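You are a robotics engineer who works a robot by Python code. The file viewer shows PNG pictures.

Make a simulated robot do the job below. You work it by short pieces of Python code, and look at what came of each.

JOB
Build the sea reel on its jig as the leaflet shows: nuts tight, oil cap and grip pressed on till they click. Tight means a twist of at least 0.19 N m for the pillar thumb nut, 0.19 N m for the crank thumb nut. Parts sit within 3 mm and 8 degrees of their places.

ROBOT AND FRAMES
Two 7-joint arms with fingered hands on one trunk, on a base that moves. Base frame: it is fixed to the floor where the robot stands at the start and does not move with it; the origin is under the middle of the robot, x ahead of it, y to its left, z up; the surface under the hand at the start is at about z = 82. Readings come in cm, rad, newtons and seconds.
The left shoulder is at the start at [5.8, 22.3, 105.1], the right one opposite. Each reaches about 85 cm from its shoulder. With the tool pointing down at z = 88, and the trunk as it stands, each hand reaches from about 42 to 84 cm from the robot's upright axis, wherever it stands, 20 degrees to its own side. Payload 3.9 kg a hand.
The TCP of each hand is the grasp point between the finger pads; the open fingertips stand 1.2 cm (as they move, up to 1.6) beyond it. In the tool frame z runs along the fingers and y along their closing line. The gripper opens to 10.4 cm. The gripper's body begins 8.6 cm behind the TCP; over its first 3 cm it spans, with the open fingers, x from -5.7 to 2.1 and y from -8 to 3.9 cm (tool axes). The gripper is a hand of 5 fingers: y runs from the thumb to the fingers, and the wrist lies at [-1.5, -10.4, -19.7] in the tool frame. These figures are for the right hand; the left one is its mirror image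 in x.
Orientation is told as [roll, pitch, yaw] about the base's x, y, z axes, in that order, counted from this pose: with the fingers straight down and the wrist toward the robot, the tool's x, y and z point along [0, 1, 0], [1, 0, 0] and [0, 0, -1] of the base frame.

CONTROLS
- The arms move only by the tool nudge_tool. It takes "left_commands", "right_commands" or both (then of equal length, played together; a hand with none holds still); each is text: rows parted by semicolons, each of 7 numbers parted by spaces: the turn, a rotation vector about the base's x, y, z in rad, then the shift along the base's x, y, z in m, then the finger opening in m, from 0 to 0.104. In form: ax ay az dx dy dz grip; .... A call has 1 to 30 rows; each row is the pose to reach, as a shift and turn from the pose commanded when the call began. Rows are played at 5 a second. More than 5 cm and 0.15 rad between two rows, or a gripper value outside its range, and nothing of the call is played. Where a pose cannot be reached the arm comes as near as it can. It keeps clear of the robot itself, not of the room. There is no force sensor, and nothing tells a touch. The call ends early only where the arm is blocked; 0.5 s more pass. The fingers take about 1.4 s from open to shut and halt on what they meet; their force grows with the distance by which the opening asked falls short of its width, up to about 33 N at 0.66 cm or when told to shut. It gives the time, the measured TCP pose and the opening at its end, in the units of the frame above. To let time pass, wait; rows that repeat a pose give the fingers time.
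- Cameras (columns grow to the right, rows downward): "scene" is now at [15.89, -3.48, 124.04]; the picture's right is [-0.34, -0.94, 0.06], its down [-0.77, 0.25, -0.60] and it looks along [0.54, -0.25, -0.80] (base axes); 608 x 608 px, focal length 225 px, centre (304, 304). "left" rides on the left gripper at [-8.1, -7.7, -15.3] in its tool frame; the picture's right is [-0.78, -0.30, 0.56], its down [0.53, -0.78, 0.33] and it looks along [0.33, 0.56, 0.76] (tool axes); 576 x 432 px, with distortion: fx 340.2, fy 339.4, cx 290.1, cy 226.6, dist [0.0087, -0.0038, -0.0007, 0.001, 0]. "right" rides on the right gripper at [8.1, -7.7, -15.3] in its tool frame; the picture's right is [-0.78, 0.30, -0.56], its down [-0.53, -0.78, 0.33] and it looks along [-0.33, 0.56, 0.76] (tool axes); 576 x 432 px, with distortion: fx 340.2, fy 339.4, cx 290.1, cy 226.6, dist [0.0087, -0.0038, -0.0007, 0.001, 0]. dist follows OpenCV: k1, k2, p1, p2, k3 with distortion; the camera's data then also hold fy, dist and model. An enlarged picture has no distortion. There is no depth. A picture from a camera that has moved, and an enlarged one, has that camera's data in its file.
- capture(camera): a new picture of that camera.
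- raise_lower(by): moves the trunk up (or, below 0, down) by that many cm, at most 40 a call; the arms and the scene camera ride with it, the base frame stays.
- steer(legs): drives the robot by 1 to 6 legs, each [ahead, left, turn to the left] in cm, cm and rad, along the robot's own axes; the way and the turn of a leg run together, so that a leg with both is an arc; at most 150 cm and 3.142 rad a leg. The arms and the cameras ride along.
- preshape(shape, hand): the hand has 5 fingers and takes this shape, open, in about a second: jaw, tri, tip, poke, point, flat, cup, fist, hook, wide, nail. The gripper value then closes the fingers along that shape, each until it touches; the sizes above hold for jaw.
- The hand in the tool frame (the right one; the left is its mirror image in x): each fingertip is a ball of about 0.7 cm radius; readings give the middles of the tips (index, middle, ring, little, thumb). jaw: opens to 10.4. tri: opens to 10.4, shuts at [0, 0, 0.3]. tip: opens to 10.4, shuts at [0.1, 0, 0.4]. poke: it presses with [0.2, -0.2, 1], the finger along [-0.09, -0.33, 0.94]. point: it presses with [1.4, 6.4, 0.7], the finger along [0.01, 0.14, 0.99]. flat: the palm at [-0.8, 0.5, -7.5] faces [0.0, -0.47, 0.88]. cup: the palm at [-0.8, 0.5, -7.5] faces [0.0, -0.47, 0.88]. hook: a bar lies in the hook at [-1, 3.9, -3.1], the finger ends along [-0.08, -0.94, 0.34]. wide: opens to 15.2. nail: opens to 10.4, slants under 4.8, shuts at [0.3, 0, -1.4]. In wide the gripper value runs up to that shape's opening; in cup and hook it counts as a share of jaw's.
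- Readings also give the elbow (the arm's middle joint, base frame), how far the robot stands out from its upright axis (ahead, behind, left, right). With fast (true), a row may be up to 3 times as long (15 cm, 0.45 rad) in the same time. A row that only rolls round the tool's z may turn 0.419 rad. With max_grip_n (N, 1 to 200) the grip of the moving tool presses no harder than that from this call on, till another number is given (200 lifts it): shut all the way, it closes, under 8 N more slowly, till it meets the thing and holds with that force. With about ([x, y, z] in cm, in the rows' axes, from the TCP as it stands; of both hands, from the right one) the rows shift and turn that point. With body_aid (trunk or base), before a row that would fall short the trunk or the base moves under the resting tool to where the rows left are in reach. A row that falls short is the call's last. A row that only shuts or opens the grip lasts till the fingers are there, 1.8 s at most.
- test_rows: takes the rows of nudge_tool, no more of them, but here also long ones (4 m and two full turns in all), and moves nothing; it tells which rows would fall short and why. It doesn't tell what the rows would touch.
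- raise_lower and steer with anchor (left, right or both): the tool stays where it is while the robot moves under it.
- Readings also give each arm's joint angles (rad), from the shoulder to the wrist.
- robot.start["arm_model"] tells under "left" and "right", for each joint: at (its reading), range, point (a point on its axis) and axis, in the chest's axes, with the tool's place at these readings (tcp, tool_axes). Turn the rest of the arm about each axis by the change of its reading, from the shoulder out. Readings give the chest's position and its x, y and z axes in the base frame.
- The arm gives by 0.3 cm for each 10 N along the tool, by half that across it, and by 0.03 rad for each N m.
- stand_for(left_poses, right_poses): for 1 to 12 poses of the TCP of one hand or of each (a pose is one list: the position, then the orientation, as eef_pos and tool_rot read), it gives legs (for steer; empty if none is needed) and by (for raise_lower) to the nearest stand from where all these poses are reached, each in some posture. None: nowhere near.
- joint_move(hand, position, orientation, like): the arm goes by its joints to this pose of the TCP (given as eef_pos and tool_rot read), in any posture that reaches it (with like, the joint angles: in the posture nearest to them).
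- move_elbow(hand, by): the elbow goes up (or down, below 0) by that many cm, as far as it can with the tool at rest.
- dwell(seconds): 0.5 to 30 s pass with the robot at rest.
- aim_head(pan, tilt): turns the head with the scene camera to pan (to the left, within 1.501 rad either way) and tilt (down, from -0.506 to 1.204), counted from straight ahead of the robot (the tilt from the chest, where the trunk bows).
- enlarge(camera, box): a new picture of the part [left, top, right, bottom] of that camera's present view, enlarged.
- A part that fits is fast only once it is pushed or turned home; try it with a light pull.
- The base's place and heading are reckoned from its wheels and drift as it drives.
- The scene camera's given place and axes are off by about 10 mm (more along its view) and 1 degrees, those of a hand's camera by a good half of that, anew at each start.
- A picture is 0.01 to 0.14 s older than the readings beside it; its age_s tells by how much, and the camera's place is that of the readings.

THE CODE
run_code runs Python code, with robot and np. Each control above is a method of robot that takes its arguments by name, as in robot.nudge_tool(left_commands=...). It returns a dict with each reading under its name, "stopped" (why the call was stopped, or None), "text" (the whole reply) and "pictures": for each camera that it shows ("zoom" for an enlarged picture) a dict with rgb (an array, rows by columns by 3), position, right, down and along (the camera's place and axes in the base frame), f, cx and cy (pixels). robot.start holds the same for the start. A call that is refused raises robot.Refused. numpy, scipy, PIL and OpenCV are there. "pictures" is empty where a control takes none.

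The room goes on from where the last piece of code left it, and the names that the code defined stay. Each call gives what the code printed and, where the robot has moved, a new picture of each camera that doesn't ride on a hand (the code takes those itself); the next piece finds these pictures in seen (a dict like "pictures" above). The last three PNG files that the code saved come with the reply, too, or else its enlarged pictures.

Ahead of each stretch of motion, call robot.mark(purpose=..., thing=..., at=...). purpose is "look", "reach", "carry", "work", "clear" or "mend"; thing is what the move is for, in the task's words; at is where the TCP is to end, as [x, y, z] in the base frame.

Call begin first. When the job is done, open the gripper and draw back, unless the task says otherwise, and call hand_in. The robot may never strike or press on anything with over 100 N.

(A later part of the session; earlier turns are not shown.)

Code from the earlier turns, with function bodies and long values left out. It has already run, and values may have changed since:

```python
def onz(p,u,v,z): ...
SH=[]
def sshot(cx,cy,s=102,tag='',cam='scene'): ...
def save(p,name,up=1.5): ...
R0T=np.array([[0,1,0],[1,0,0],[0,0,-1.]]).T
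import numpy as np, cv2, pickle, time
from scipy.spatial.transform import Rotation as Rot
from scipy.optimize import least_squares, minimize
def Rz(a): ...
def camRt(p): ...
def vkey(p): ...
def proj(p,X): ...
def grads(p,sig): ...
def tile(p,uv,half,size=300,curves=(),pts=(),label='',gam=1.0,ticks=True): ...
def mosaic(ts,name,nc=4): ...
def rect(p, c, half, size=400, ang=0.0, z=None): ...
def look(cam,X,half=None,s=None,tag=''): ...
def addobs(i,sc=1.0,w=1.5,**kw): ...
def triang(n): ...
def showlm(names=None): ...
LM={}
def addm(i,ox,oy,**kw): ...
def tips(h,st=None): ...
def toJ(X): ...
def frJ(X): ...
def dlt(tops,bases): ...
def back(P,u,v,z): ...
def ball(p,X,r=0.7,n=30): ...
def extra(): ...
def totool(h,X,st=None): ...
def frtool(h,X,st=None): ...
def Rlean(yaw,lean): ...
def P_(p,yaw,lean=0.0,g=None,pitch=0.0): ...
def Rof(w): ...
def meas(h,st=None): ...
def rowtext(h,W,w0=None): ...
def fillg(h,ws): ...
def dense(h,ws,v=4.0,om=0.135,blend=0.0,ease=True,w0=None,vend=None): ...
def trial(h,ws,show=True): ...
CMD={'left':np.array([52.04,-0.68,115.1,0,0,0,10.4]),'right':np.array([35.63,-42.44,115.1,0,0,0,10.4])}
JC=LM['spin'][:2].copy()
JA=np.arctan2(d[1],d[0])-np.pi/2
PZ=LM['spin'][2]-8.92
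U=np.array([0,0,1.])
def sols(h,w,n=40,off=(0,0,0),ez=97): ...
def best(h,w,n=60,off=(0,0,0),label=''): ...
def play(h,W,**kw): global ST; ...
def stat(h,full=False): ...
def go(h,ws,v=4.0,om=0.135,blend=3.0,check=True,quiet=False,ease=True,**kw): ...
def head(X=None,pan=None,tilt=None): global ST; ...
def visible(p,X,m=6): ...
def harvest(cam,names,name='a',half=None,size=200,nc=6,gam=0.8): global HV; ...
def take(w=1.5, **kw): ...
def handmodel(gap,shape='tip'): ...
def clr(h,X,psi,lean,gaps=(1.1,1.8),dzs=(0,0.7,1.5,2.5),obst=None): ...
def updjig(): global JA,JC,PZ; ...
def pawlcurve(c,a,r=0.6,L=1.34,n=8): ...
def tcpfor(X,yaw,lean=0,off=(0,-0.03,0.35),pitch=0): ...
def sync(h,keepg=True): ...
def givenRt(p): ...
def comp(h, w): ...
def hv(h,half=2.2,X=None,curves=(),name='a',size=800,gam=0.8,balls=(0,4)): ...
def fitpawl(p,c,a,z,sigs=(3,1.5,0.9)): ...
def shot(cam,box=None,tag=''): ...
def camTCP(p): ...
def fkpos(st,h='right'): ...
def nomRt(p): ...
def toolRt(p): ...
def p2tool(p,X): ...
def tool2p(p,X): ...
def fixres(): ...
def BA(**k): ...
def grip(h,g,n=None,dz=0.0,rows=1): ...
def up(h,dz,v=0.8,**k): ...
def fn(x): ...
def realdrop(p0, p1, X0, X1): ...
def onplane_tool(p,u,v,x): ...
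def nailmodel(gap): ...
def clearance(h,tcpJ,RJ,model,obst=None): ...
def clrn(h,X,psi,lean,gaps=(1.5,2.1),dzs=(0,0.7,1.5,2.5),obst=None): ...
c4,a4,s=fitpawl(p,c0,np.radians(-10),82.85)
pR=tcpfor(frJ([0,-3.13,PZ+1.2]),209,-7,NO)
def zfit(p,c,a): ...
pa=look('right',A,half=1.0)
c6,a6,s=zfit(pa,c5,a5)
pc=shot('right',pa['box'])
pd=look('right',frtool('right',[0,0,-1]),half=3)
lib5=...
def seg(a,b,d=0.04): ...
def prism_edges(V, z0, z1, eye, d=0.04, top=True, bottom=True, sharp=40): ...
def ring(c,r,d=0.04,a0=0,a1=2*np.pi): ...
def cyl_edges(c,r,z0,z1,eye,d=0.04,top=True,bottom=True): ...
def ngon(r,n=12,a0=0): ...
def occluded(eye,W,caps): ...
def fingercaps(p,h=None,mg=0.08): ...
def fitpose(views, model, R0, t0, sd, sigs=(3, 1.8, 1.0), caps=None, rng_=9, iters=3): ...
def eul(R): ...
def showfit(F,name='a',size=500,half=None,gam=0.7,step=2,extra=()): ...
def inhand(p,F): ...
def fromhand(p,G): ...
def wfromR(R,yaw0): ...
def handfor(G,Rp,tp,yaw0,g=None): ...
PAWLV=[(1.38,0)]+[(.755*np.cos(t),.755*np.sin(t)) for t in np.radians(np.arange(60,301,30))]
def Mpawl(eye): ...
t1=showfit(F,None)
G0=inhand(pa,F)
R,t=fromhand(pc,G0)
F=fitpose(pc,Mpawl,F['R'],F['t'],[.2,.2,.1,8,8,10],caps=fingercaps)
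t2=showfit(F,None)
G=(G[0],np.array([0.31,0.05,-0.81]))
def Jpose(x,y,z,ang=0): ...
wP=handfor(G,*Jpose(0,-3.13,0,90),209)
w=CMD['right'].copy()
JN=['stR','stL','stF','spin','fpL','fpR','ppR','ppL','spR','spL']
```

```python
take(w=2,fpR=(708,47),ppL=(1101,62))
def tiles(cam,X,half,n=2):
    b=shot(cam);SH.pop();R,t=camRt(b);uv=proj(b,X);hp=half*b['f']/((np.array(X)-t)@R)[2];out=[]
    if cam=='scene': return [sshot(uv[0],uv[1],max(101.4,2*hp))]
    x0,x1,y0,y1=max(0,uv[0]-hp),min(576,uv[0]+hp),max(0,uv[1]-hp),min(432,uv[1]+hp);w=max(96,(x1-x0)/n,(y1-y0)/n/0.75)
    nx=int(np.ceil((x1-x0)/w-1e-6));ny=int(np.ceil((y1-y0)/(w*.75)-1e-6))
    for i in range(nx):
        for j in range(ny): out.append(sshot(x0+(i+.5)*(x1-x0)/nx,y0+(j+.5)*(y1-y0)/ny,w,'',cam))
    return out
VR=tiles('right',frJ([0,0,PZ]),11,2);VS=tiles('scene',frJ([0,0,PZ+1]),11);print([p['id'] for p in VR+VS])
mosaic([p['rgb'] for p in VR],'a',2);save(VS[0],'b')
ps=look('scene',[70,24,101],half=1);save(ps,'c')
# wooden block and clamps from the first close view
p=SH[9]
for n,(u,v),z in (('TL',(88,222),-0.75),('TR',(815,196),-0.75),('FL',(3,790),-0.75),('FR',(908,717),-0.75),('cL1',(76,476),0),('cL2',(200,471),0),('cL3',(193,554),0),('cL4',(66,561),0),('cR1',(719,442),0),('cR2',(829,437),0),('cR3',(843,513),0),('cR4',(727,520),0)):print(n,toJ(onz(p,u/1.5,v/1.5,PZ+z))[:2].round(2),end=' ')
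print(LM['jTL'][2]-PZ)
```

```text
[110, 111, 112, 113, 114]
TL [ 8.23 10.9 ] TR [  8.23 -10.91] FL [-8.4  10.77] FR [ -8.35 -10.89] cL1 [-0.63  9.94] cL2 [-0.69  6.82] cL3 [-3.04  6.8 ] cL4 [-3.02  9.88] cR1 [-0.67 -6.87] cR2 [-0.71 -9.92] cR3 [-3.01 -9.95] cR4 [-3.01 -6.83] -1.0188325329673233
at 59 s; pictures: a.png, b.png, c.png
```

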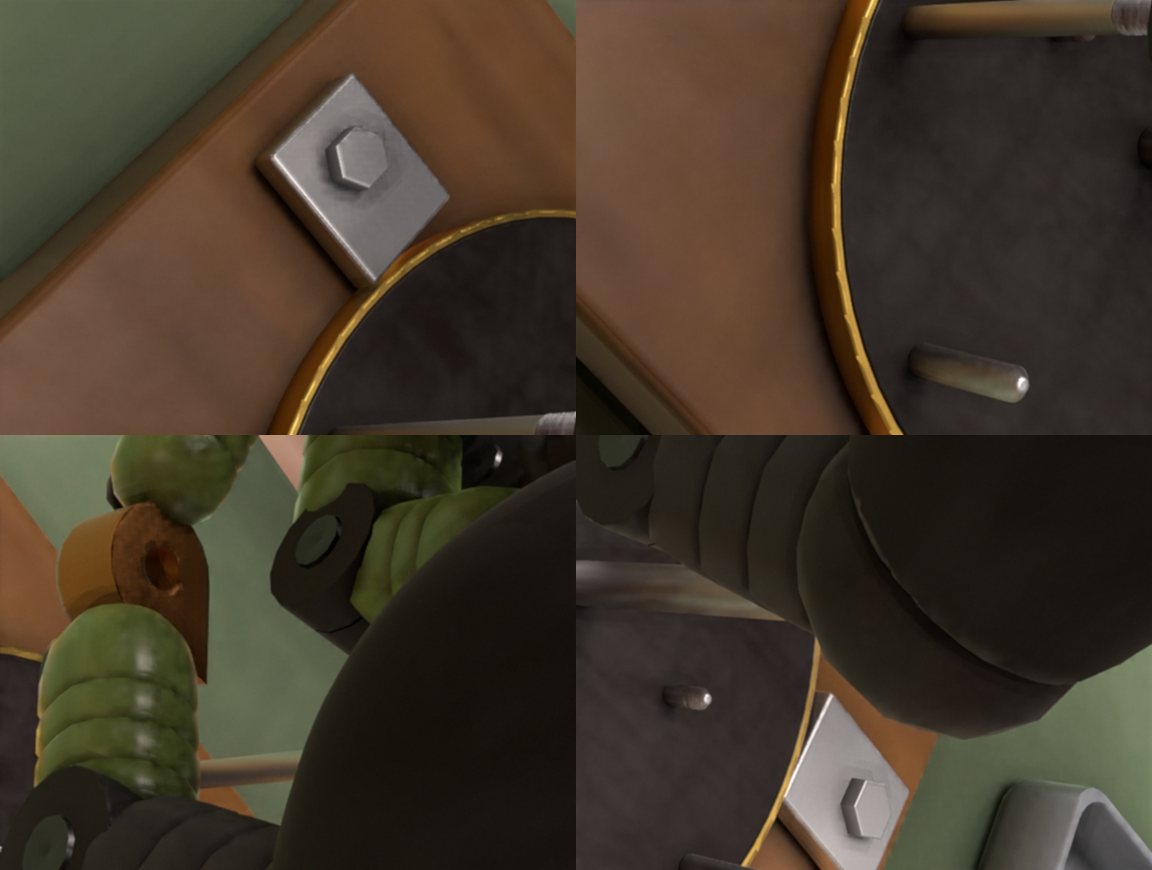

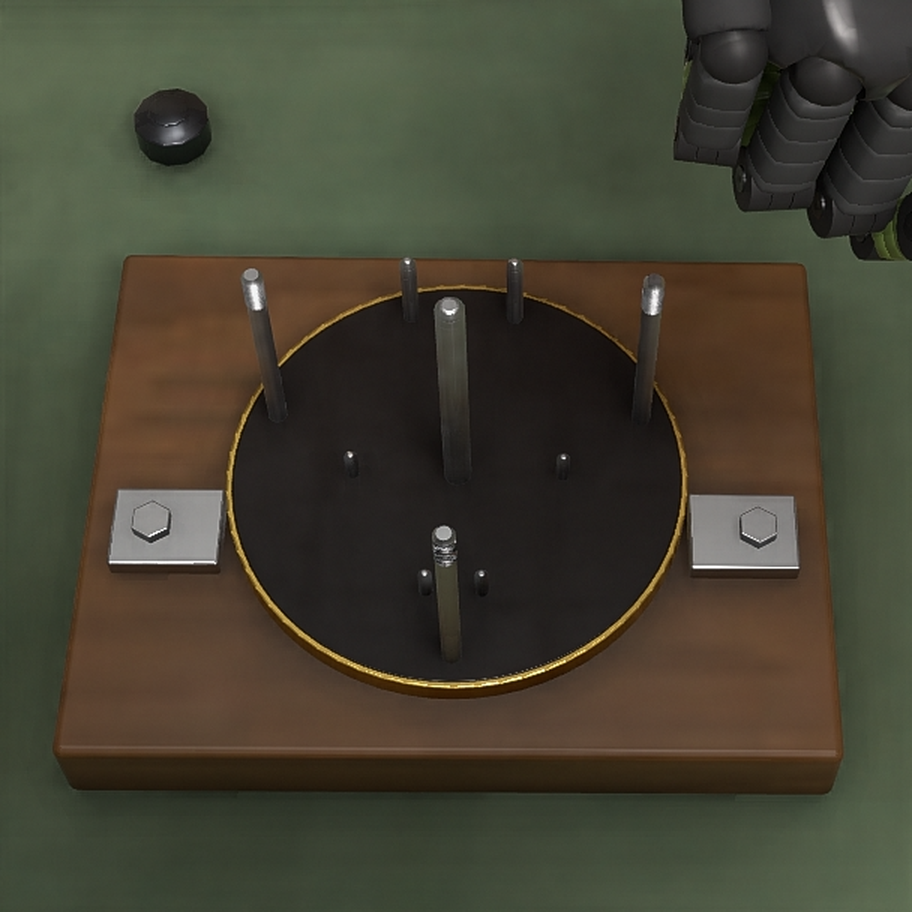

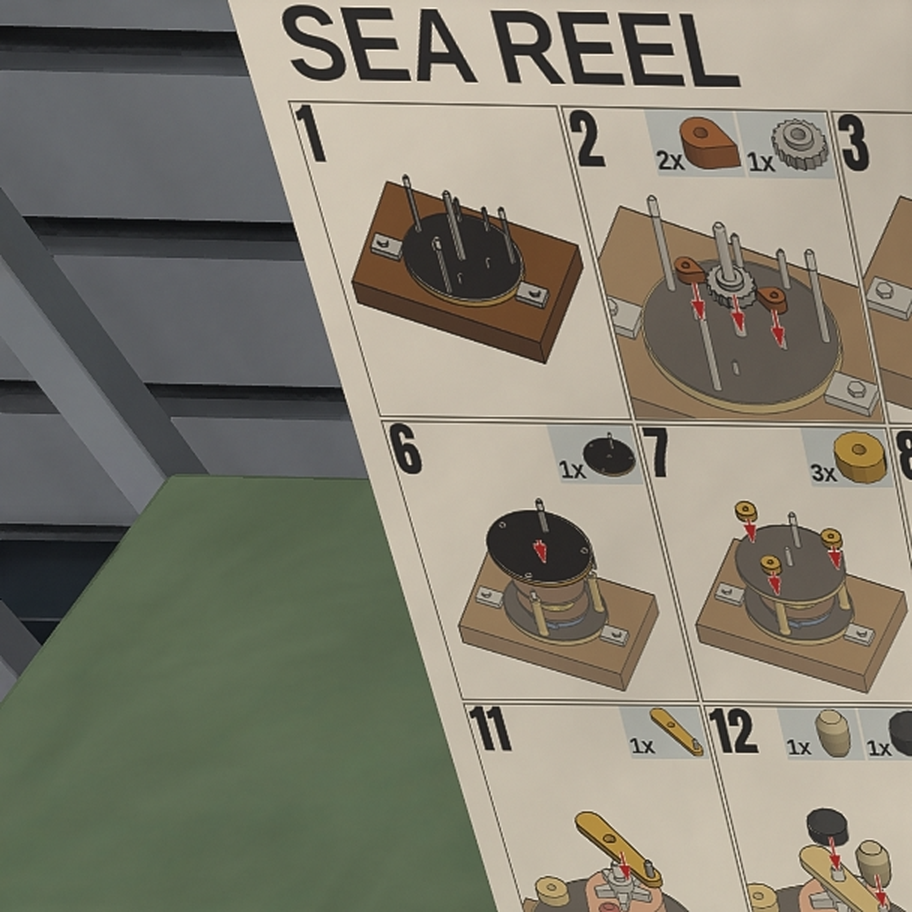

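```python
lib6=r'''
def findedges(p,W,Tw,rg,sig):
    uv=proj(p,W);tg=proj(p,W+0.01*Tw)-uv;n=np.stack([-tg[:,1],tg[:,0]],1);n/=np.linalg.norm(n,axis=1)[:,None]+1e-12
    s=np.arange(-rg,rg+.01,0.25);Q=uv[:,None,:]+s[None,:,None]*n[:,None,:];gx,gy=grads(p,sig)
    sm=lambda im:cv2.remap(im,Q[...,0].astype(np.float32),Q[...,1].astype(np.float32),cv2.INTER_LINEAR)
    G=np.linalg.norm(sm(gx)*n[:,None,:1]+sm(gy)*n[:,None,1:],axis=2);k=np.argmax(G*np.exp(-0.5*(s/(0.8*rg))**2),1)
    return uv+s[k][:,None]*n,n,np.clip(G[np.arange(len(k)),k]/4,0,1)*(k>0)*(k<len(s)-1)
def segn(a,b,n):
    a=np.array(a,float);b=np.array(b,float);t=(np.arange(n)+0.5)[:,None]/n;return a+(b-a)*t,np.tile((b-a)/np.linalg.norm(b-a),(n,1))
def ringn(c,r,n,a0=0,a1=2*np.pi):
    a=a0+(a1-a0)*(np.arange(n)+.5)/n;return np.array(c,float)+r*np.stack([np.cos(a),np.sin(a),0*a],1),np.stack([-np.sin(a),np.cos(a),0*a],1)
def rod(c,r,z0,z1,eye,n,base=True):
    v=eye[:2]-np.array(c);b=np.arctan2(v[1],v[0]);h=np.arccos(min(1,r/np.linalg.norm(v)));E=[]
    for s in (-1,1):
        q=np.array(c)+r*np.array([np.cos(b+s*h),np.sin(b+s*h)]);E.append(segn([*q,z0],[*q,z1],n))
    if base:E.append(ringn([*c,z0],r,6,b-1.2,b+1.2))
    return E
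def fitmodel(groups,model,th0,thsd,R0,t0,sd=(0.12,0.15),rgs=(8,5,3,2.5),caps=None,init=None):
    keys=list(th0);th=np.array([th0[k] for k in keys],float);ts=np.array([thsd.get(k,0.1) for k in keys]);ng=len(groups)
    ps=np.r_[[sd[0]]*3,[np.radians(sd[1])]*3] if len(sd)==2 else np.r_[sd[:3],np.radians(sd[3:])];x=np.r_[th,np.zeros(6*ng) if init is None else np.ravel(init)];nk=len(keys)
    def pose(x,g):
        y=x[nk+6*g:nk+6*g+6];return Rot.from_rotvec(y[3:]).as_matrix()@R0,np.array(t0)+y[:3]
    def pts(x,g,eye):
        R,t=pose(x,g);E=model(eye,dict(zip(keys,x[:nk])));return np.vstack([e[0] for e in E])@R.T+t,np.vstack([e[1] for e in E])@R.T
    for rg in rgs:
        data=[]
        for g,vs in enumerate(groups):
            tc=camRt(vs[0])[1];R,t=pose(x,g);eye=(tc-t)@R;W,Tw=pts(x,g,eye);occ=occluded(tc,W,caps(vs[0],R,t)) if caps else np.zeros(len(W),bool);dg=[]
            for p in vs:
                uv=proj(p,W);H,Wd=p['rgb'].shape[:2];ok=np.where(~occ&(uv[:,0]>4)&(uv[:,0]<Wd-5)&(uv[:,1]>4)&(uv[:,1]<H-5))[0]
                if len(ok):dg.append((p,ok)+findedges(p,W[ok],Tw[ok],rg,max(0.9,rg/4)))
            data.append((eye,dg))
        def res(x,raw=False):
            r=[]
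            for g,(eye,dg) in enumerate(data):
                W,_=pts(x,g,eye);r+=[((proj(p,W[ok])-q)*n).sum(1)*wt for p,ok,q,n,wt in dg]
            r=np.concatenate(r)
            if raw:return r
            c=max(0.8,rg/4);r=np.sign(r)*np.sqrt(c*c*np.log1p(r*r/c/c));return np.r_[r/2.5,(x[:nk]-th)/ts,(x[nk:].reshape(-1,6)/ps).ravel()]
        r=least_squares(res,x,x_scale=np.r_[ts,np.tile(ps,ng)],max_nfev=8);x=r.x
    S=np.sqrt(np.diag(np.linalg.inv(r.jac.T@r.jac)));out=[]
    for g,(eye,dg) in enumerate(data):
        R,t=pose(x,g);W,_=pts(x,g,eye);e=np.concatenate([((proj(p,W[ok])-q)*n).sum(1)[wt>.3] for p,ok,q,n,wt in dg])
        out.append(dict(R=R,t=t,views=[d[0] for d in dg],pts=[W[d[1]] for d in dg],q=(round(float(np.median(np.abs(e))),2),len(e),sum(len(d[1]) for d in dg)),sd=S[nk+6*g:nk+6*g+6]*[1,1,1,57.3,57.3,57.3],x=x[nk+6*g:nk+6*g+6]))
    return dict(zip(keys,x[:nk].round(3))),out
def jigpins(t):
    return dict(stL=(t['sx'],t['sy'],t['rs'],6.0),stR=(t['sx'],-t['sy'],t['rs'],6.0),stF=(-t['sf'],0,t['rs'],6.0),spin=(0,0,t['rc'],8.6),fpL=(t['fx'],t['fy'],t['rf'],2.7),fpR=(t['fx'],-t['fy'],t['rf'],2.7),ppL=(0,t['py'],t['rp'],0.8),ppR=(0,-t['py'],t['rp'],0.8),spL=(-t['qx'],t['qy'],t['rp'],0.9),spR=(-t['qx'],-t['qy'],t['rp'],0.9))
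def Mjig(eye,t=None,skip=()):
    t=t or JT;E=[] if 'rim' in skip else [ringn([0,0,0],t['Rin'],260)]
    for n,(x,y,r,h) in jigpins(t).items():
        if n not in skip:E+=rod((x,y),r,0,h,eye,int(h*6)+2)
    for s in (-1,1):
        V=[(t['cx0'],s*t['cy0']),(t['cx1'],s*t['cy0']),(t['cx1'],s*t['cy1']),(t['cx0'],s*t['cy1'])]
        E+=[segn([*V[i],t['cz']],[*V[(i+1)%4],t['cz']],18) for i in range(4)]
        V=np.array(ngon(t['br'],6))+[t['bx'],s*t['by']];E+=[segn([*V[i],t['bz']],[*V[(i+1)%6],t['bz']],5) for i in range(6)]
    return E
def handcaps(p,h,mg=0.15):
    st=p['st'];T=np.array(st[h+'_fingertips']);gap=T[0,1]-T[4,1]-1.5;sh=st[h+'_shape'];P,r=nailmodel(gap) if sh=='nail' and gap<4.8 else handmodel(gap)
    P=P*[1 if h=='right' else -1,1,1];P=np.vstack([P[::2],T]);r=np.r_[r[::2],[.75]*5]
    if sh in('tri','jaw','wide'):
        for j in ([1] if sh=='tri' else [1,2,3]):
            q=np.linspace(T[j],T[j]+[0,1.5,-4],6);P=np.vstack([P,q]);r=np.r_[r,[.85]*6]
    W=tool2p(p,P) if p['cam']==h else frtool(h,P,st)
    return [(w,w,rr+mg) for w,rr in zip(W,r)]
EXTRAOCC=[]
def jigcaps(p,R,t):
    C=[(np.array([x,y,0])@R.T+t,np.array([x,y,h+(1.1 if n[:2]=='st' else 0)])@R.T+t,r-0.04) for n,(x,y,r,h) in jigpins(JT).items()]
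    C+=[(np.array(a)@R.T+t,np.array(b)@R.T+t,r) for a,b,r in EXTRAOCC]
    for h in ('left','right'):
        if np.linalg.norm(np.array(p['st'][h+'_eef_pos'])-t)<25:C+=handcaps(p,h)
    return C
'''
open('lib6.py','w').write(lib6);exec(lib6)
JT=dict(Rin=6.68,sx=2.02,sy=5.49,sf=5.82,rs=0.27,rc=0.4,fx=5.55,fy=1.6,rf=0.2,py=3.13,rp=0.18,qx=3.92,qy=0.825,cx0=-0.67,cx1=-3.02,cy0=6.83,cy1=9.92,cz=0.0,bx=-1.85,by=8.75,br=0.6,bz=0.35)
t0_=time.time()
th,out=fitmodel([[SH[9]],[SH[14]],[SH[23]],VS,VR],Mjig,JT,dict(Rin=0.02,bx=.2,by=.2,bz=.2,cz=.2),Rz(JA),np.r_[JC,PZ],rgs=(10,7,5,3,2.5),caps=jigcaps,sd=(0.2,0.2))
print(th,time.time()-t0_);ts=[]
for F in out:ts+=showfit(F,None,step=1,size=480,gam=0.8)
mosaic(ts,'a',4)
```

```text
{'Rin': np.float64(6.666), 'sx': np.float64(2.037), 'sy': np.float64(5.48), 'sf': np.float64(5.804), 'rs': np.float64(0.282), 'rc': np.float64(0.402), 'fx': np.float64(5.626), 'fy': np.float64(1.605), 'rf': np.float64(0.247), 'py': np.float64(3.113), 'rp': np.float64(0.197), 'qx': np.float64(3.857), 'qy': np.float64(0.808), 'cx0': np.float64(-0.598), 'cx1': np.float64(-3.03), 'cy0': np.float64(6.869), 'cy1': np.float64(9.963), 'cz': np.float64(-0.067), 'bx': np.float64(-1.82), 'by': np.float64(8.811), 'br': np.float64(0.572), 'bz': np.float64(0.327)} 47.09155249595642
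t [36.5  -6.71 85.67] rpy [  0.   0. -14.] q (0.23, 957, 959) sd [0.04 0.01 0.07 0.07 0.14 0.05]
t [36.48 -6.72 85.7 ] rpy [  0.1   0.  -14. ] q (0.22, 864, 866) sd [0.04 0.02 0.06 0.08 0.12 0.05]
t [36.5  -6.7  85.72] rpy [  0.   0. -14.] q (0.23, 815, 817) sd [0.04 0.   0.07 0.06 0.13 0.05]
t [36.52 -6.73 85.64] rpy [  0.    0.1 -14. ] q (0.23, 961, 964) sd [0.05 0.01 0.09 0.08 0.15 0.06]
t [36.42 -6.92 85.88] rpy [ -0.6   0.4 -13.6] q (0.55, 483, 559) sd [0.02 0.03 0.05 0.1  0.12 0.05]
at 59 s; pictures: a.png
```

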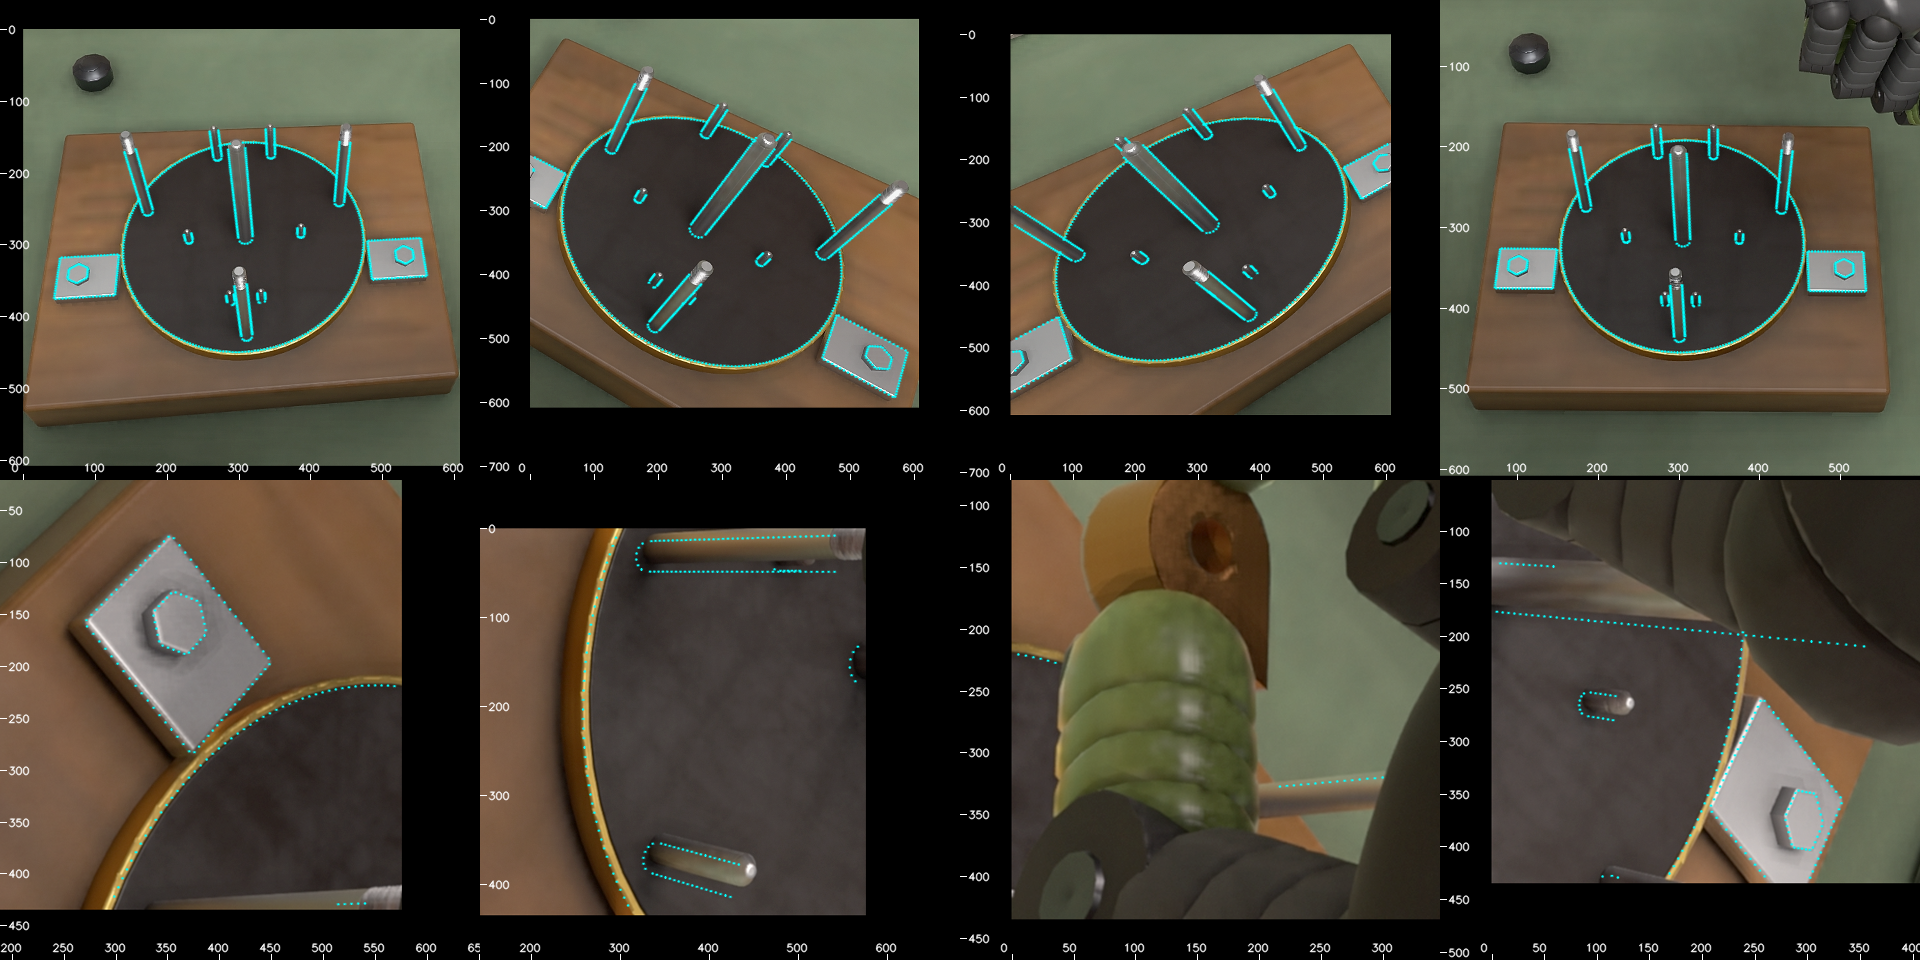

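```python
lib7=r'''
def edgeG(p,uv,n,pol,s,sig):
    Q=uv[:,None,:]+s[None,:,None]*n[:,None,:];gx,gy=grads(p,sig)
    sm=lambda im:cv2.remap(im,Q[...,0].astype(np.float32),Q[...,1].astype(np.float32),cv2.INTER_LINEAR)
    g=sm(gx)*n[:,None,:1]+sm(gy)*n[:,None,1:];G=np.linalg.norm(g,axis=2)
    return np.where((pol[:,None]*g[...,:2].sum(2)>=0),G,0)
def register(views,model,R0,t0,sd=(0.15,0.15,0.15,0.15,0.15,0.15),caps=None,coarse=0.5,rgs=(6,4,3,2.5),noise=3.0):
    if isinstance(views,dict):views=[views]
    sd=np.r_[sd[:3],np.radians(sd[3:6])];free=sd>0;x=np.zeros(6);t0=np.array(t0,float);cc={}
    def pose(x):return Rot.from_rotvec(x[3:]).as_matrix()@R0,t0+x[:3]
    def prep(x):
        R,t=pose(x);D=[]
        for p in views:
            Rc,tc=camRt(p);k=vkey(p)
            E=model((tc-t)@R);P=np.vstack([e[0] for e in E]);Tn=np.vstack([e[1] for e in E]);pol=np.concatenate([np.full(len(e[0]),e[2] if len(e)>2 else 0) for e in E]);W=P@R.T+t
            uv=proj(p,W);H,Wd=p['rgb'].shape[:2];ok=(uv[:,0]>4)&(uv[:,0]<Wd-5)&(uv[:,1]>4)&(uv[:,1]<H-5)&(((W-tc)@Rc)[:,2]>1)
            if caps and ok.any():ok[ok]=~occluded(tc,W[ok],caps(p,R,t))
            if not ok.any():continue
            tg=proj(p,W[ok]+0.01*Tn[ok]@R.T)-uv[ok];n=np.stack([-tg[:,1],tg[:,0]],1);n/=np.linalg.norm(n,axis=1)[:,None]+1e-12;D.append((p,P[ok],W[ok],uv[ok],n,pol[ok]))
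        return D
    if coarse:
        D=prep(x);Rc,tc=camRt(views[0]);d=(t0-tc)/np.linalg.norm(t0-tc);e1=np.cross(d,[0,0,1]);e1/=np.linalg.norm(e1);e2=np.cross(d,e1)
        if not free[2]:e2=np.cross(e1,[0,0,1])
        g=np.arange(-coarse,coarse+1e-6,0.025);A_,B_=[a.ravel() for a in np.meshgrid(g,g)];tot=np.zeros(len(A_))
        for p,P,W,uv,n,pol in D:
            j1=((proj(p,W+0.01*e1)-uv)*n).sum(1)*100;j2=((proj(p,W+0.01*e2)-uv)*n).sum(1)*100;m=int(coarse*(np.abs(j1)+np.abs(j2)).max())+2;s=np.arange(-m,m+.1,0.5)
            G=np.sqrt(np.minimum(edgeG(p,uv,n,pol,s,1.5),12));idx=np.clip(np.round((j1[:,None]*A_+j2[:,None]*B_+m)*2).astype(int),0,len(s)-1);tot+=np.take_along_axis(G,idx,1).sum(0)
        k=np.argmax(tot*np.exp(-0.05*(A_**2+B_**2)/coarse**2));x[:3]=A_[k]*e1+B_[k]*e2
    for rg in rgs:
        data=[]
        for p,P,W,uv,n,pol in prep(x):
            s=np.arange(-rg,rg+.01,0.25);G=edgeG(p,uv,n,pol,s,max(0.9,rg/4));k=np.argmax(G*np.exp(-0.5*(s/(0.8*rg))**2),1)
            data.append((p,P,uv+s[k][:,None]*n,n,np.clip(G[np.arange(len(k)),k]/4,0,1)*(k>0)*(k<len(s)-1)))
        def res(y):
            z=np.zeros(6);z[free]=y;R,t=pose(z);r=np.concatenate([((proj(p,P@R.T+t)-q)*n).sum(1)*wt for p,P,q,n,wt in data])
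            c=max(1.0,rg/4);r=np.sign(r)*np.sqrt(c*c*np.log1p(r*r/c/c));return np.r_[r/noise,y/sd[free]]
        r=least_squares(res,x[free],x_scale=sd[free],max_nfev=15);x[:]=0;x[free]=r.x
    R,t=pose(x);e=np.concatenate([(((proj(p,P@R.T+t)-q)*n).sum(1))[wt>0.3] for p,P,q,n,wt in data]);S=np.zeros(6);S[free]=np.sqrt(np.diag(np.linalg.inv(r.jac.T@r.jac)));S[3:]*=57.3
    return dict(R=R,t=t,pts=[P@R.T+t for p,P,q,n,wt in data],views=[d[0] for d in data],q=(round(float(np.median(np.abs(e))),2) if len(e) else 9,len(e),sum(len(d[1]) for d in data)),sd=S,x=x)
def Mjig(eye,t=None,skip=()):
    t=t or JT;E=[] if 'rim' in skip else [ringn([0,0,0],t['Rin'],260)+(1,)]
    for n,(x,y,r,h) in jigpins(t).items():
        if n not in skip:E+=rod((x,y),r,0,h,eye,int(h*6)+2)
    for s in (-1,1):
        V=[(t['cx0'],s*t['cy0']),(t['cx1'],s*t['cy0']),(t['cx1'],s*t['cy1']),(t['cx0'],s*t['cy1'])]
        E+=[segn([*V[i],t['cz']],[*V[(i+1)%4],t['cz']],18) for i in range(4)]
        V=np.array(ngon(t['br'],6))+[t['bx'],s*t['by']];E+=[segn([*V[i],t['bz']],[*V[(i+1)%6],t['bz']],5) for i in range(6)]
    return E
fcaps=lambda p,R,t:fingercaps(p)
'''
open('lib7.py','w').write(lib7);exec(lib7)
JT={k:float(v) for k,v in th.items()};JC=np.array([36.5,-6.715]);PZ=85.69;JA=np.radians(-14.0)
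t0_=time.time();F=register(VR,Mjig,Rz(JA),np.r_[JC,PZ],caps=jigcaps);print(time.time()-t0_);mosaic(showfit(F,None,step=1,size=480),'a',2)
```

```text
1.1199216842651367
t [36.26 -6.8  85.7 ] rpy [ -0.1  -0.2 -14.2] q (0.46, 547, 565) sd [0.01 0.01 0.02 0.08 0.09 0.04]
at 59 s; pictures: a.png
```

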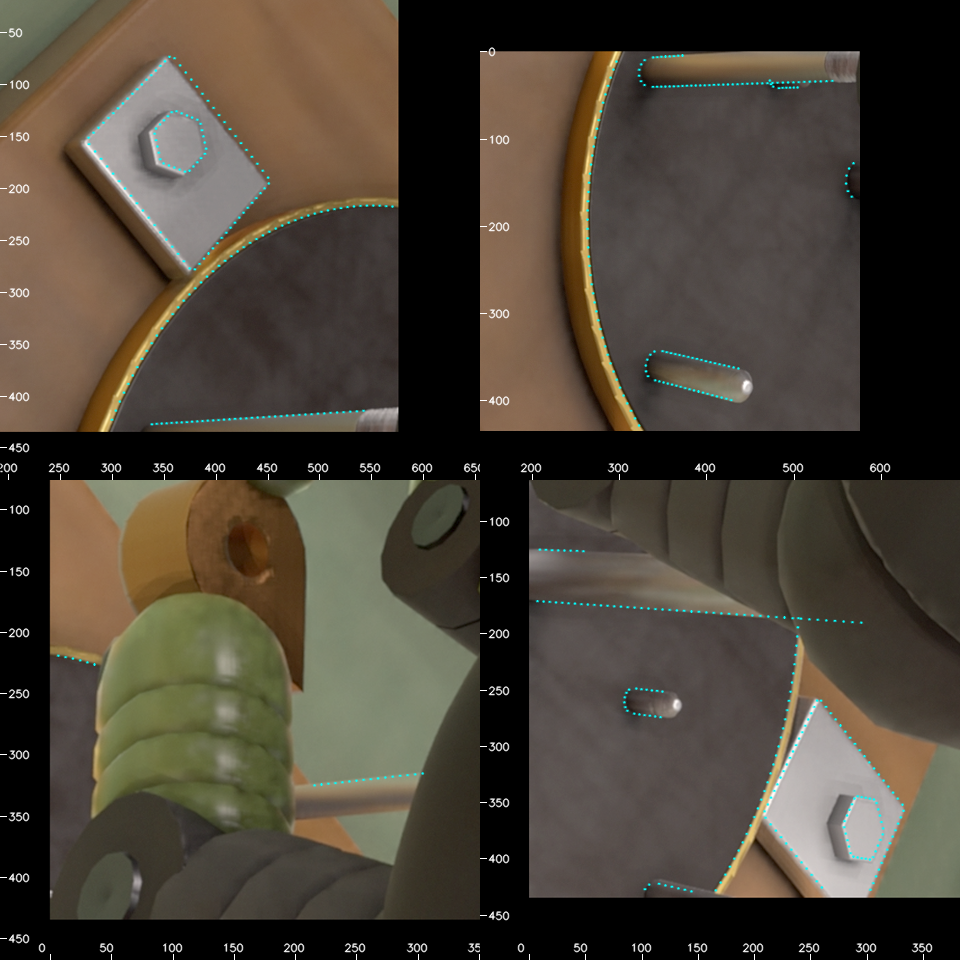

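```python
FJ=F
def held(h,model,G,sd=(.1,.1,.1,6,6,8),half=1.0,name='a',coarse=0.25,**k):
    b=shot(h);SH.pop();R,t=fromhand(b,G);p=look(h,t+R@[0,0,0.5],half=half);F=register(p,model,R,t,sd,caps=fcaps,coarse=coarse,rgs=(12,8,5,3,2.5),**k);ts=showfit(F,name);G2=inhand(p,F)
    print('in hand',G2[1].round(2),'turned by',np.degrees(Rot.from_matrix(G2[0]@G[0].T).as_rotvec()).round(1),'shot',p['id']);return G2,F,ts
G2,F,ts=held('right',Mpawl,G,name=None)
mosaic(ts+[tile(pc,proj(pc,fromhand(pc,G)[1]+0.5*U),170,500,gam=.7)],'a')
```

```text
t [ 35.89 -16.73  98.3 ] rpy [-0.6 -1.9 52.2] q (0.36, 145, 146) sd [0.04 0.03 0.05 0.49 0.76 1.4 ]
in hand [ 0.27 -0.   -0.8 ] turned by [ 1.  -0.5  0.4] shot 116
at 59 s; pictures: a.png
```

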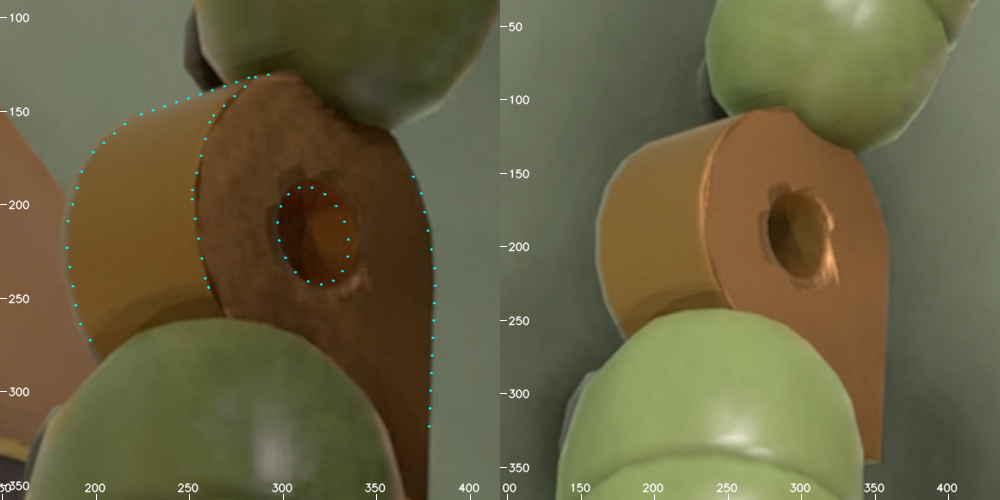

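```python
lib8=r'''
def regjig(h,half=9,name=None,n=2,model=None,z=0,**k):
    V=tiles(h,frJ([0,0,PZ+z]),half,n);F=register(V,model or JMODEL,Rz(JA),np.r_[JC,PZ],caps=jigcaps,**k);ts=showfit(F,None,step=1,size=400)
    if name:mosaic(ts,name,min(4,len(ts)))
    F['ts']=ts;F['cmd']=CMD[h].copy();return F
def partinjig(F,G):
    R,t=fromhand(F['views'][0],G);return F['R'].T@R,F['R'].T@(t-F['t'])
def aim(h,F,G,x,y,z,ang=None,level=True,g=None,yaw=None):
    # command that puts the held part at (x,y,z,ang) of the jig as registered in F
    Rt,tt=toolRt(F['views'][0]);c=F['cmd'];Rp=Rt@G[0]
    if level:
        zc=Rp[:,2];ax=np.cross(zc,F['R'][:,2]);dR=Rot.from_rotvec(ax*(1 if level is True else level)).as_matrix()
    else:dR=np.eye(3)
    cur=eul(F['R'].T@dR@Rp)[2];d=0 if ang is None else (ang-cur+180)%360-180
    if yaw is not None:d=yaw-c[3]
    dR=Rz(np.radians(d))@dR;td=F['R']@np.array([x,y,z],float)+F['t']-dR@Rt@G[1]
    y_,l,pt=wfromR(dR@Rof(c),c[3]+d);return P_(c[:3]+td-tt,y_,l,g,pt)
def where(F,G):
    R,t=partinjig(F,G);print('part in jig',t.round(2),eul(R).round(1));return R,t
'''
open('lib8.py','w').write(lib8);exec(lib8);JMODEL=Mjig
G=G2;FJ['cmd']=CMD['right'].copy();where(FJ,G)
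w=aim('right',FJ,G,0,-JT['py'],9.7,91,level=0.6);print(w)
w1=w.copy();w1[2]+=1.2
go('right',[w1,w],v=2.5,blend=1)
FJ=regjig('right',name='a');where(FJ,G)
```

```text
part in jig [ 2.12 -9.74 12.57] [-0.4 -1.9 66.3]
[ 35.495  -9.51   94.576 209.677  -5.309  -0.971     nan]
right t 61.3 at [ 35.41  -9.47  94.74 209.77  -5.33  -0.86   1.22] err [-0.08  0.04  0.16  0.09 -0.02  0.11] q [ 1.6   0.36 -1.75  1.6   2.07 -1.84 -2.43] elbow [ 33. -32. 120.]
   tips [[0.23, 1.26, -1.46], [-0.91, -0.31, -5.42], [-2.46, -0.65, -6.19], [-3.67, -0.74, -6.68], [0.13, -1.34, -1.52]] chest [-2.05, -0.05, 119.96]
t [36.35 -6.9  85.67] rpy [ -0.1  -0.  -13.9] q (0.26, 616, 625) sd [0.01 0.   0.02 0.07 0.11 0.05]
part in jig [-0.04 -3.03  9.76] [-0.6 -0.7 91.1]
at 61 s; pictures: scene, a.png
```

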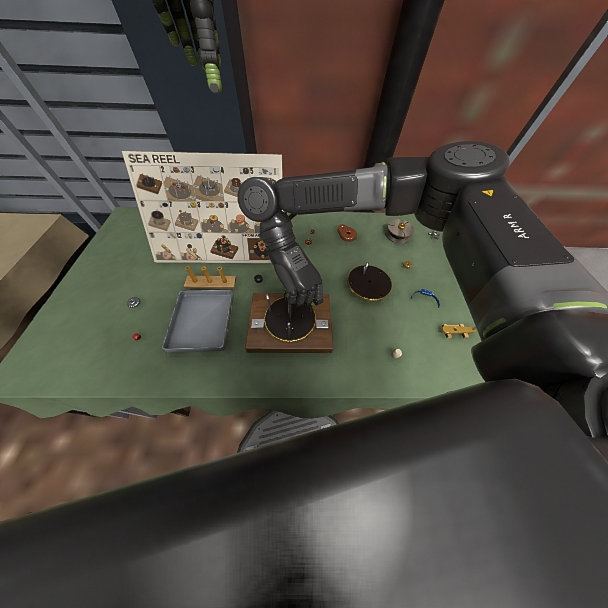

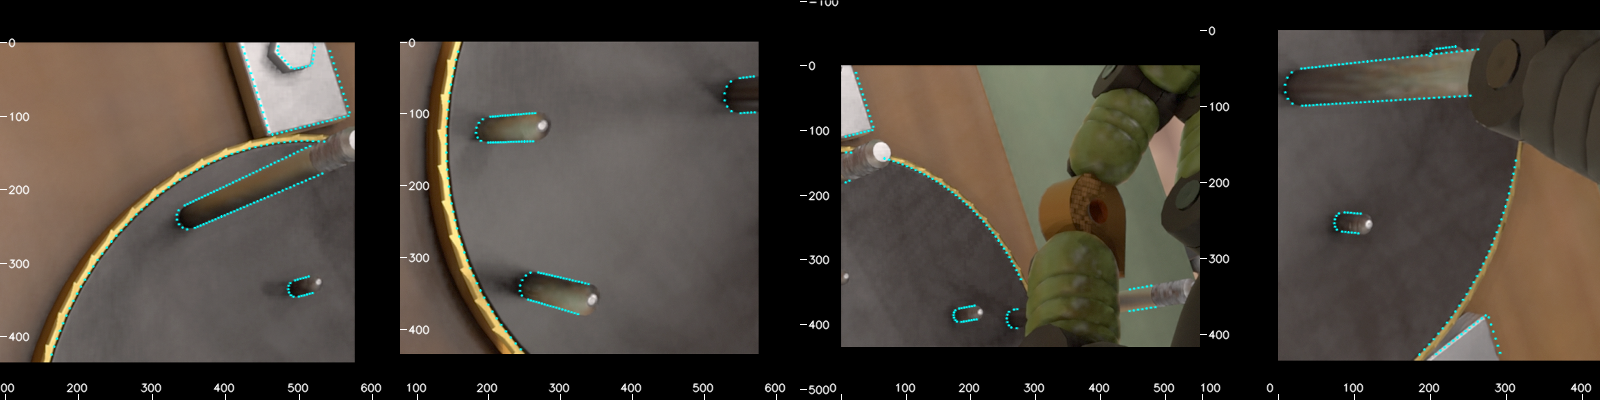

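```python
go('right',[aim('right',FJ,G,0,-3.2,3.6,91)],v=1.3)
FJ=regjig('right',name='a');where(FJ,G)
save(tile(look('scene',frJ([0,-2,PZ+5]),half=1),(304,304),200,700,gam=0.6),'b',1)
```

```text
right t 63.0 at [ 35.37  -9.58  88.63 209.71  -5.33  -1.66   1.22] err [-0.12  0.12  0.21  0.1  -0.13  0.16] q [ 1.49  0.33 -1.81  1.52  1.97 -1.78 -2.49] elbow [ 33. -31. 117.]
   tips [[0.23, 1.26, -1.46], [-0.91, -0.31, -5.42], [-2.46, -0.65, -6.19], [-3.67, -0.74, -6.68], [0.13, -1.34, -1.52]] chest [-2.17, -0.04, 120.46]
t [36.34 -6.92 85.79] rpy [  0.  -0. -14.] q (0.47, 390, 412) sd [0.01 0.   0.02 0.07 0.11 0.06]
part in jig [ 0.04 -3.14  3.53] [-0.  -0.1 91. ]
at 63 s; pictures: scene, a.png, b.png
```

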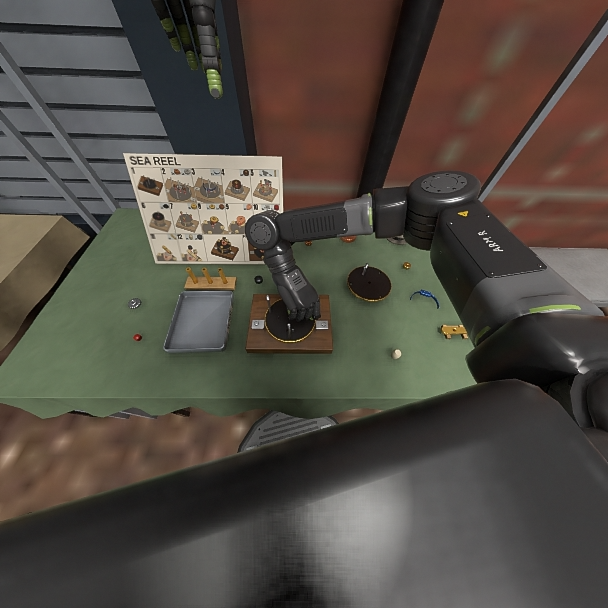

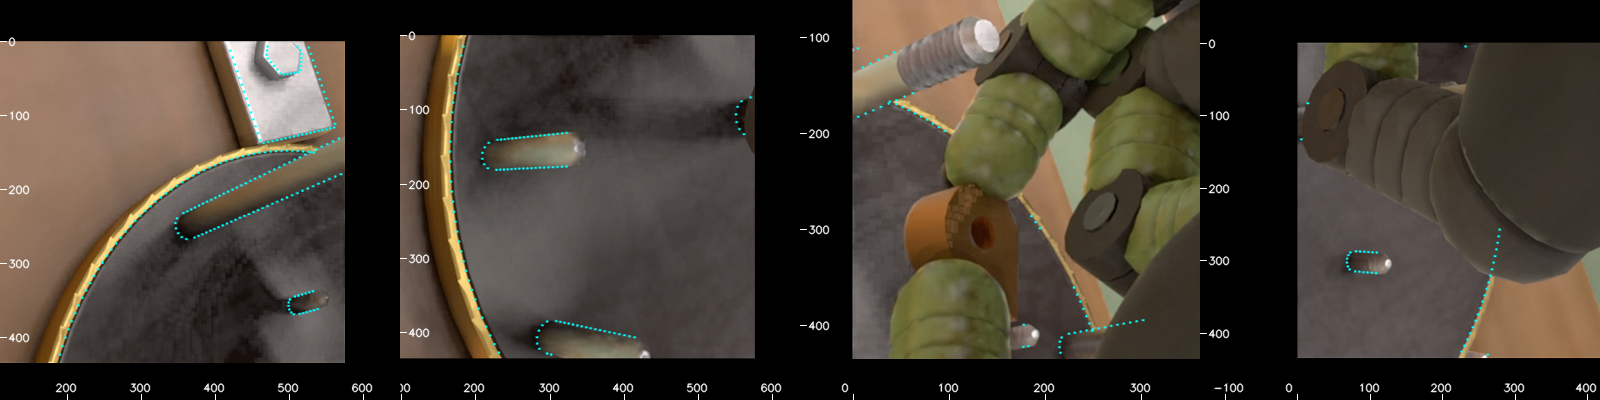

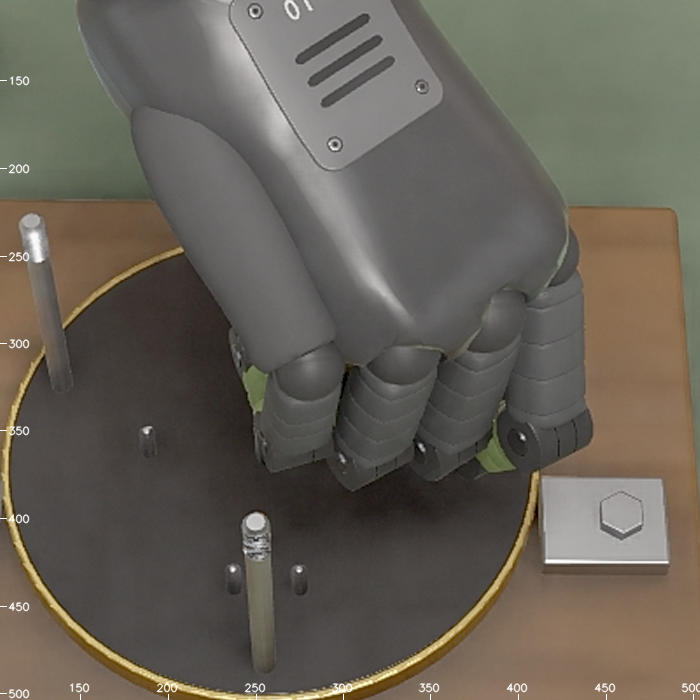

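```python
go('right',[aim('right',FJ,G,0,-JT['py'],1.45,91)],v=0.7)
FJ=regjig('right');G2,F,ts=held('right',Mpawl,G,name=None,half=1.6);where(FJ,G2)
p=F['views'][0];pin=np.vstack([ringn([0,-JT['py'],z],r,16)[0] for z,r in ((0,.2),(1.08,.07))])@FJ['R'].T+FJ['t']
mosaic(FJ['ts']+[tile(p,(288,217),217,400,curves=[F['pts'][0][::2],pin],gam=0.6)],'a',3)
```

```text
right t 64.0 at [ 35.35  -9.57  86.53 209.71  -5.1   -1.89   1.22] err [-0.1   0.09  0.19  0.1   0.06  0.04] q [ 1.45  0.32 -1.82  1.49  1.94 -1.76 -2.5 ] elbow [ 33. -31. 115.]
   tips [[0.23, 1.26, -1.46], [-0.91, -0.31, -5.42], [-2.46, -0.65, -6.19], [-3.67, -0.74, -6.68], [0.13, -1.34, -1.52]] chest [-2.17, -0.03, 120.46]
t [36.33 -6.86 85.68] rpy [ -0.   -0.1 -14. ] q (0.31, 345, 367) sd [0.01 0.   0.01 0.07 0.12 0.06]
t [35.54 -9.94 87.23] rpy [-0.   0.2 77. ] q (0.5, 138, 146) sd [0.05 0.02 0.05 0.66 0.8  1.71]
in hand [ 0.27 -0.   -0.8 ] turned by [-0.  0.  0.] shot 130
part in jig [-0.02 -3.18  1.55] [ 0.1  0.2 91. ]
at 64 s; pictures: scene, a.png
```

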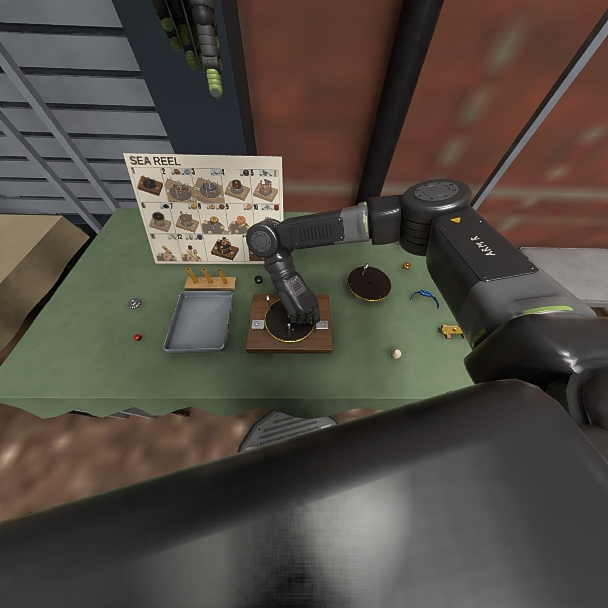

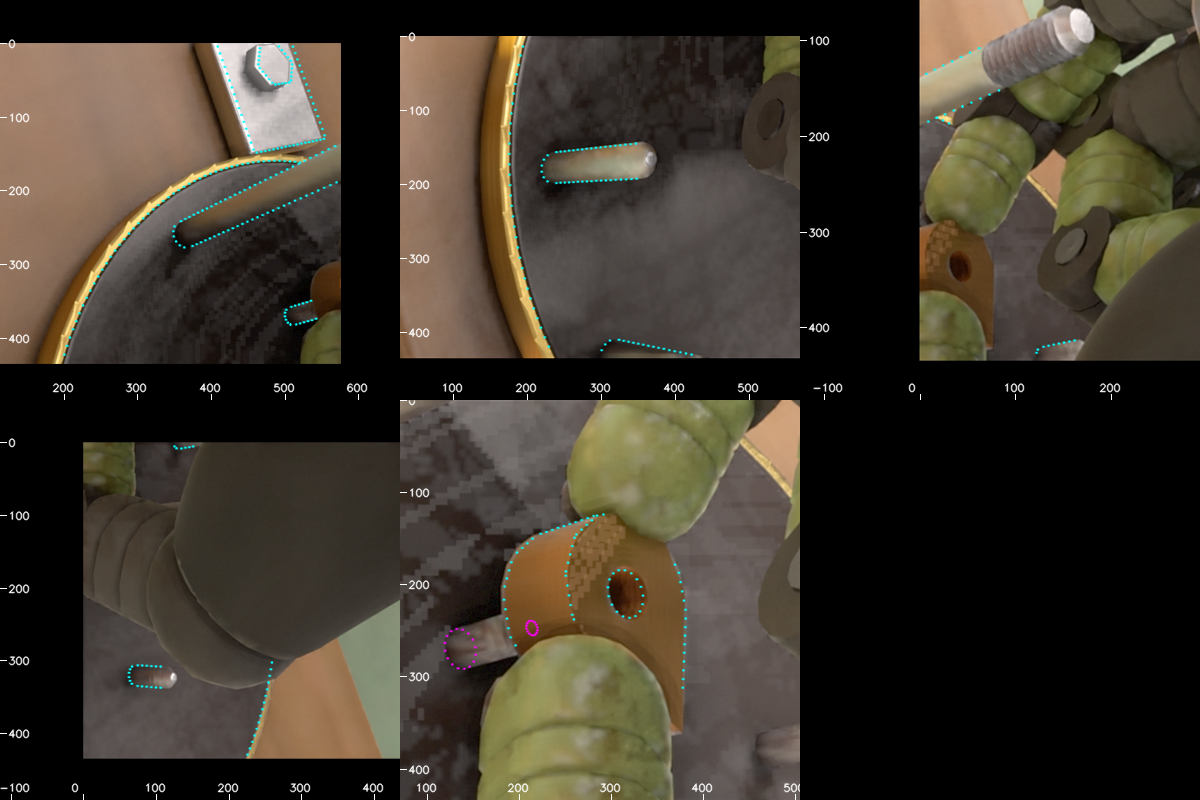

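```python
go('right',[aim('right',FJ,G,0,-JT['py'],1.3,91),aim('right',FJ,G,0,-JT['py'],0.5,91)],v=0.25,blend=0)
FJ=regjig('right');G2,F,ts=held('right',Mpawl,G,name='a',half=1.6);where(FJ,G2)
```

```text
right t 65.4 at [ 35.44  -9.53  85.52 209.71  -5.1   -1.89   1.21] err [-0.04  0.08  0.23  0.11  0.18 -0.14] q [ 1.43  0.31 -1.83  1.48  1.92 -1.75 -2.51] elbow [ 33. -30. 115.]
   tips [[0.23, 1.26, -1.46], [-0.91, -0.31, -5.42], [-2.46, -0.65, -6.19], [-3.67, -0.74, -6.68], [0.17, -1.49, -1.49]] chest [-2.15, -0.03, 120.46]
t [36.4  -6.84 85.73] rpy [  0.1  -0.1 -13.8] q (0.52, 348, 353) sd [0.01 0.01 0.01 0.07 0.12 0.07]
t [35.74 -9.95 86.27] rpy [-2.9  2.6 82.5] q (0.56, 161, 164) sd [0.06 0.02 0.05 0.63 0.71 1.12]
in hand [ 0.33 -0.04 -0.84] turned by [ 0.2  3.9 -5.5] shot 135
part in jig [ 0.1  -3.18  0.54] [-2.8  2.6 96.4]
at 65 s; pictures: scene, a.png
```

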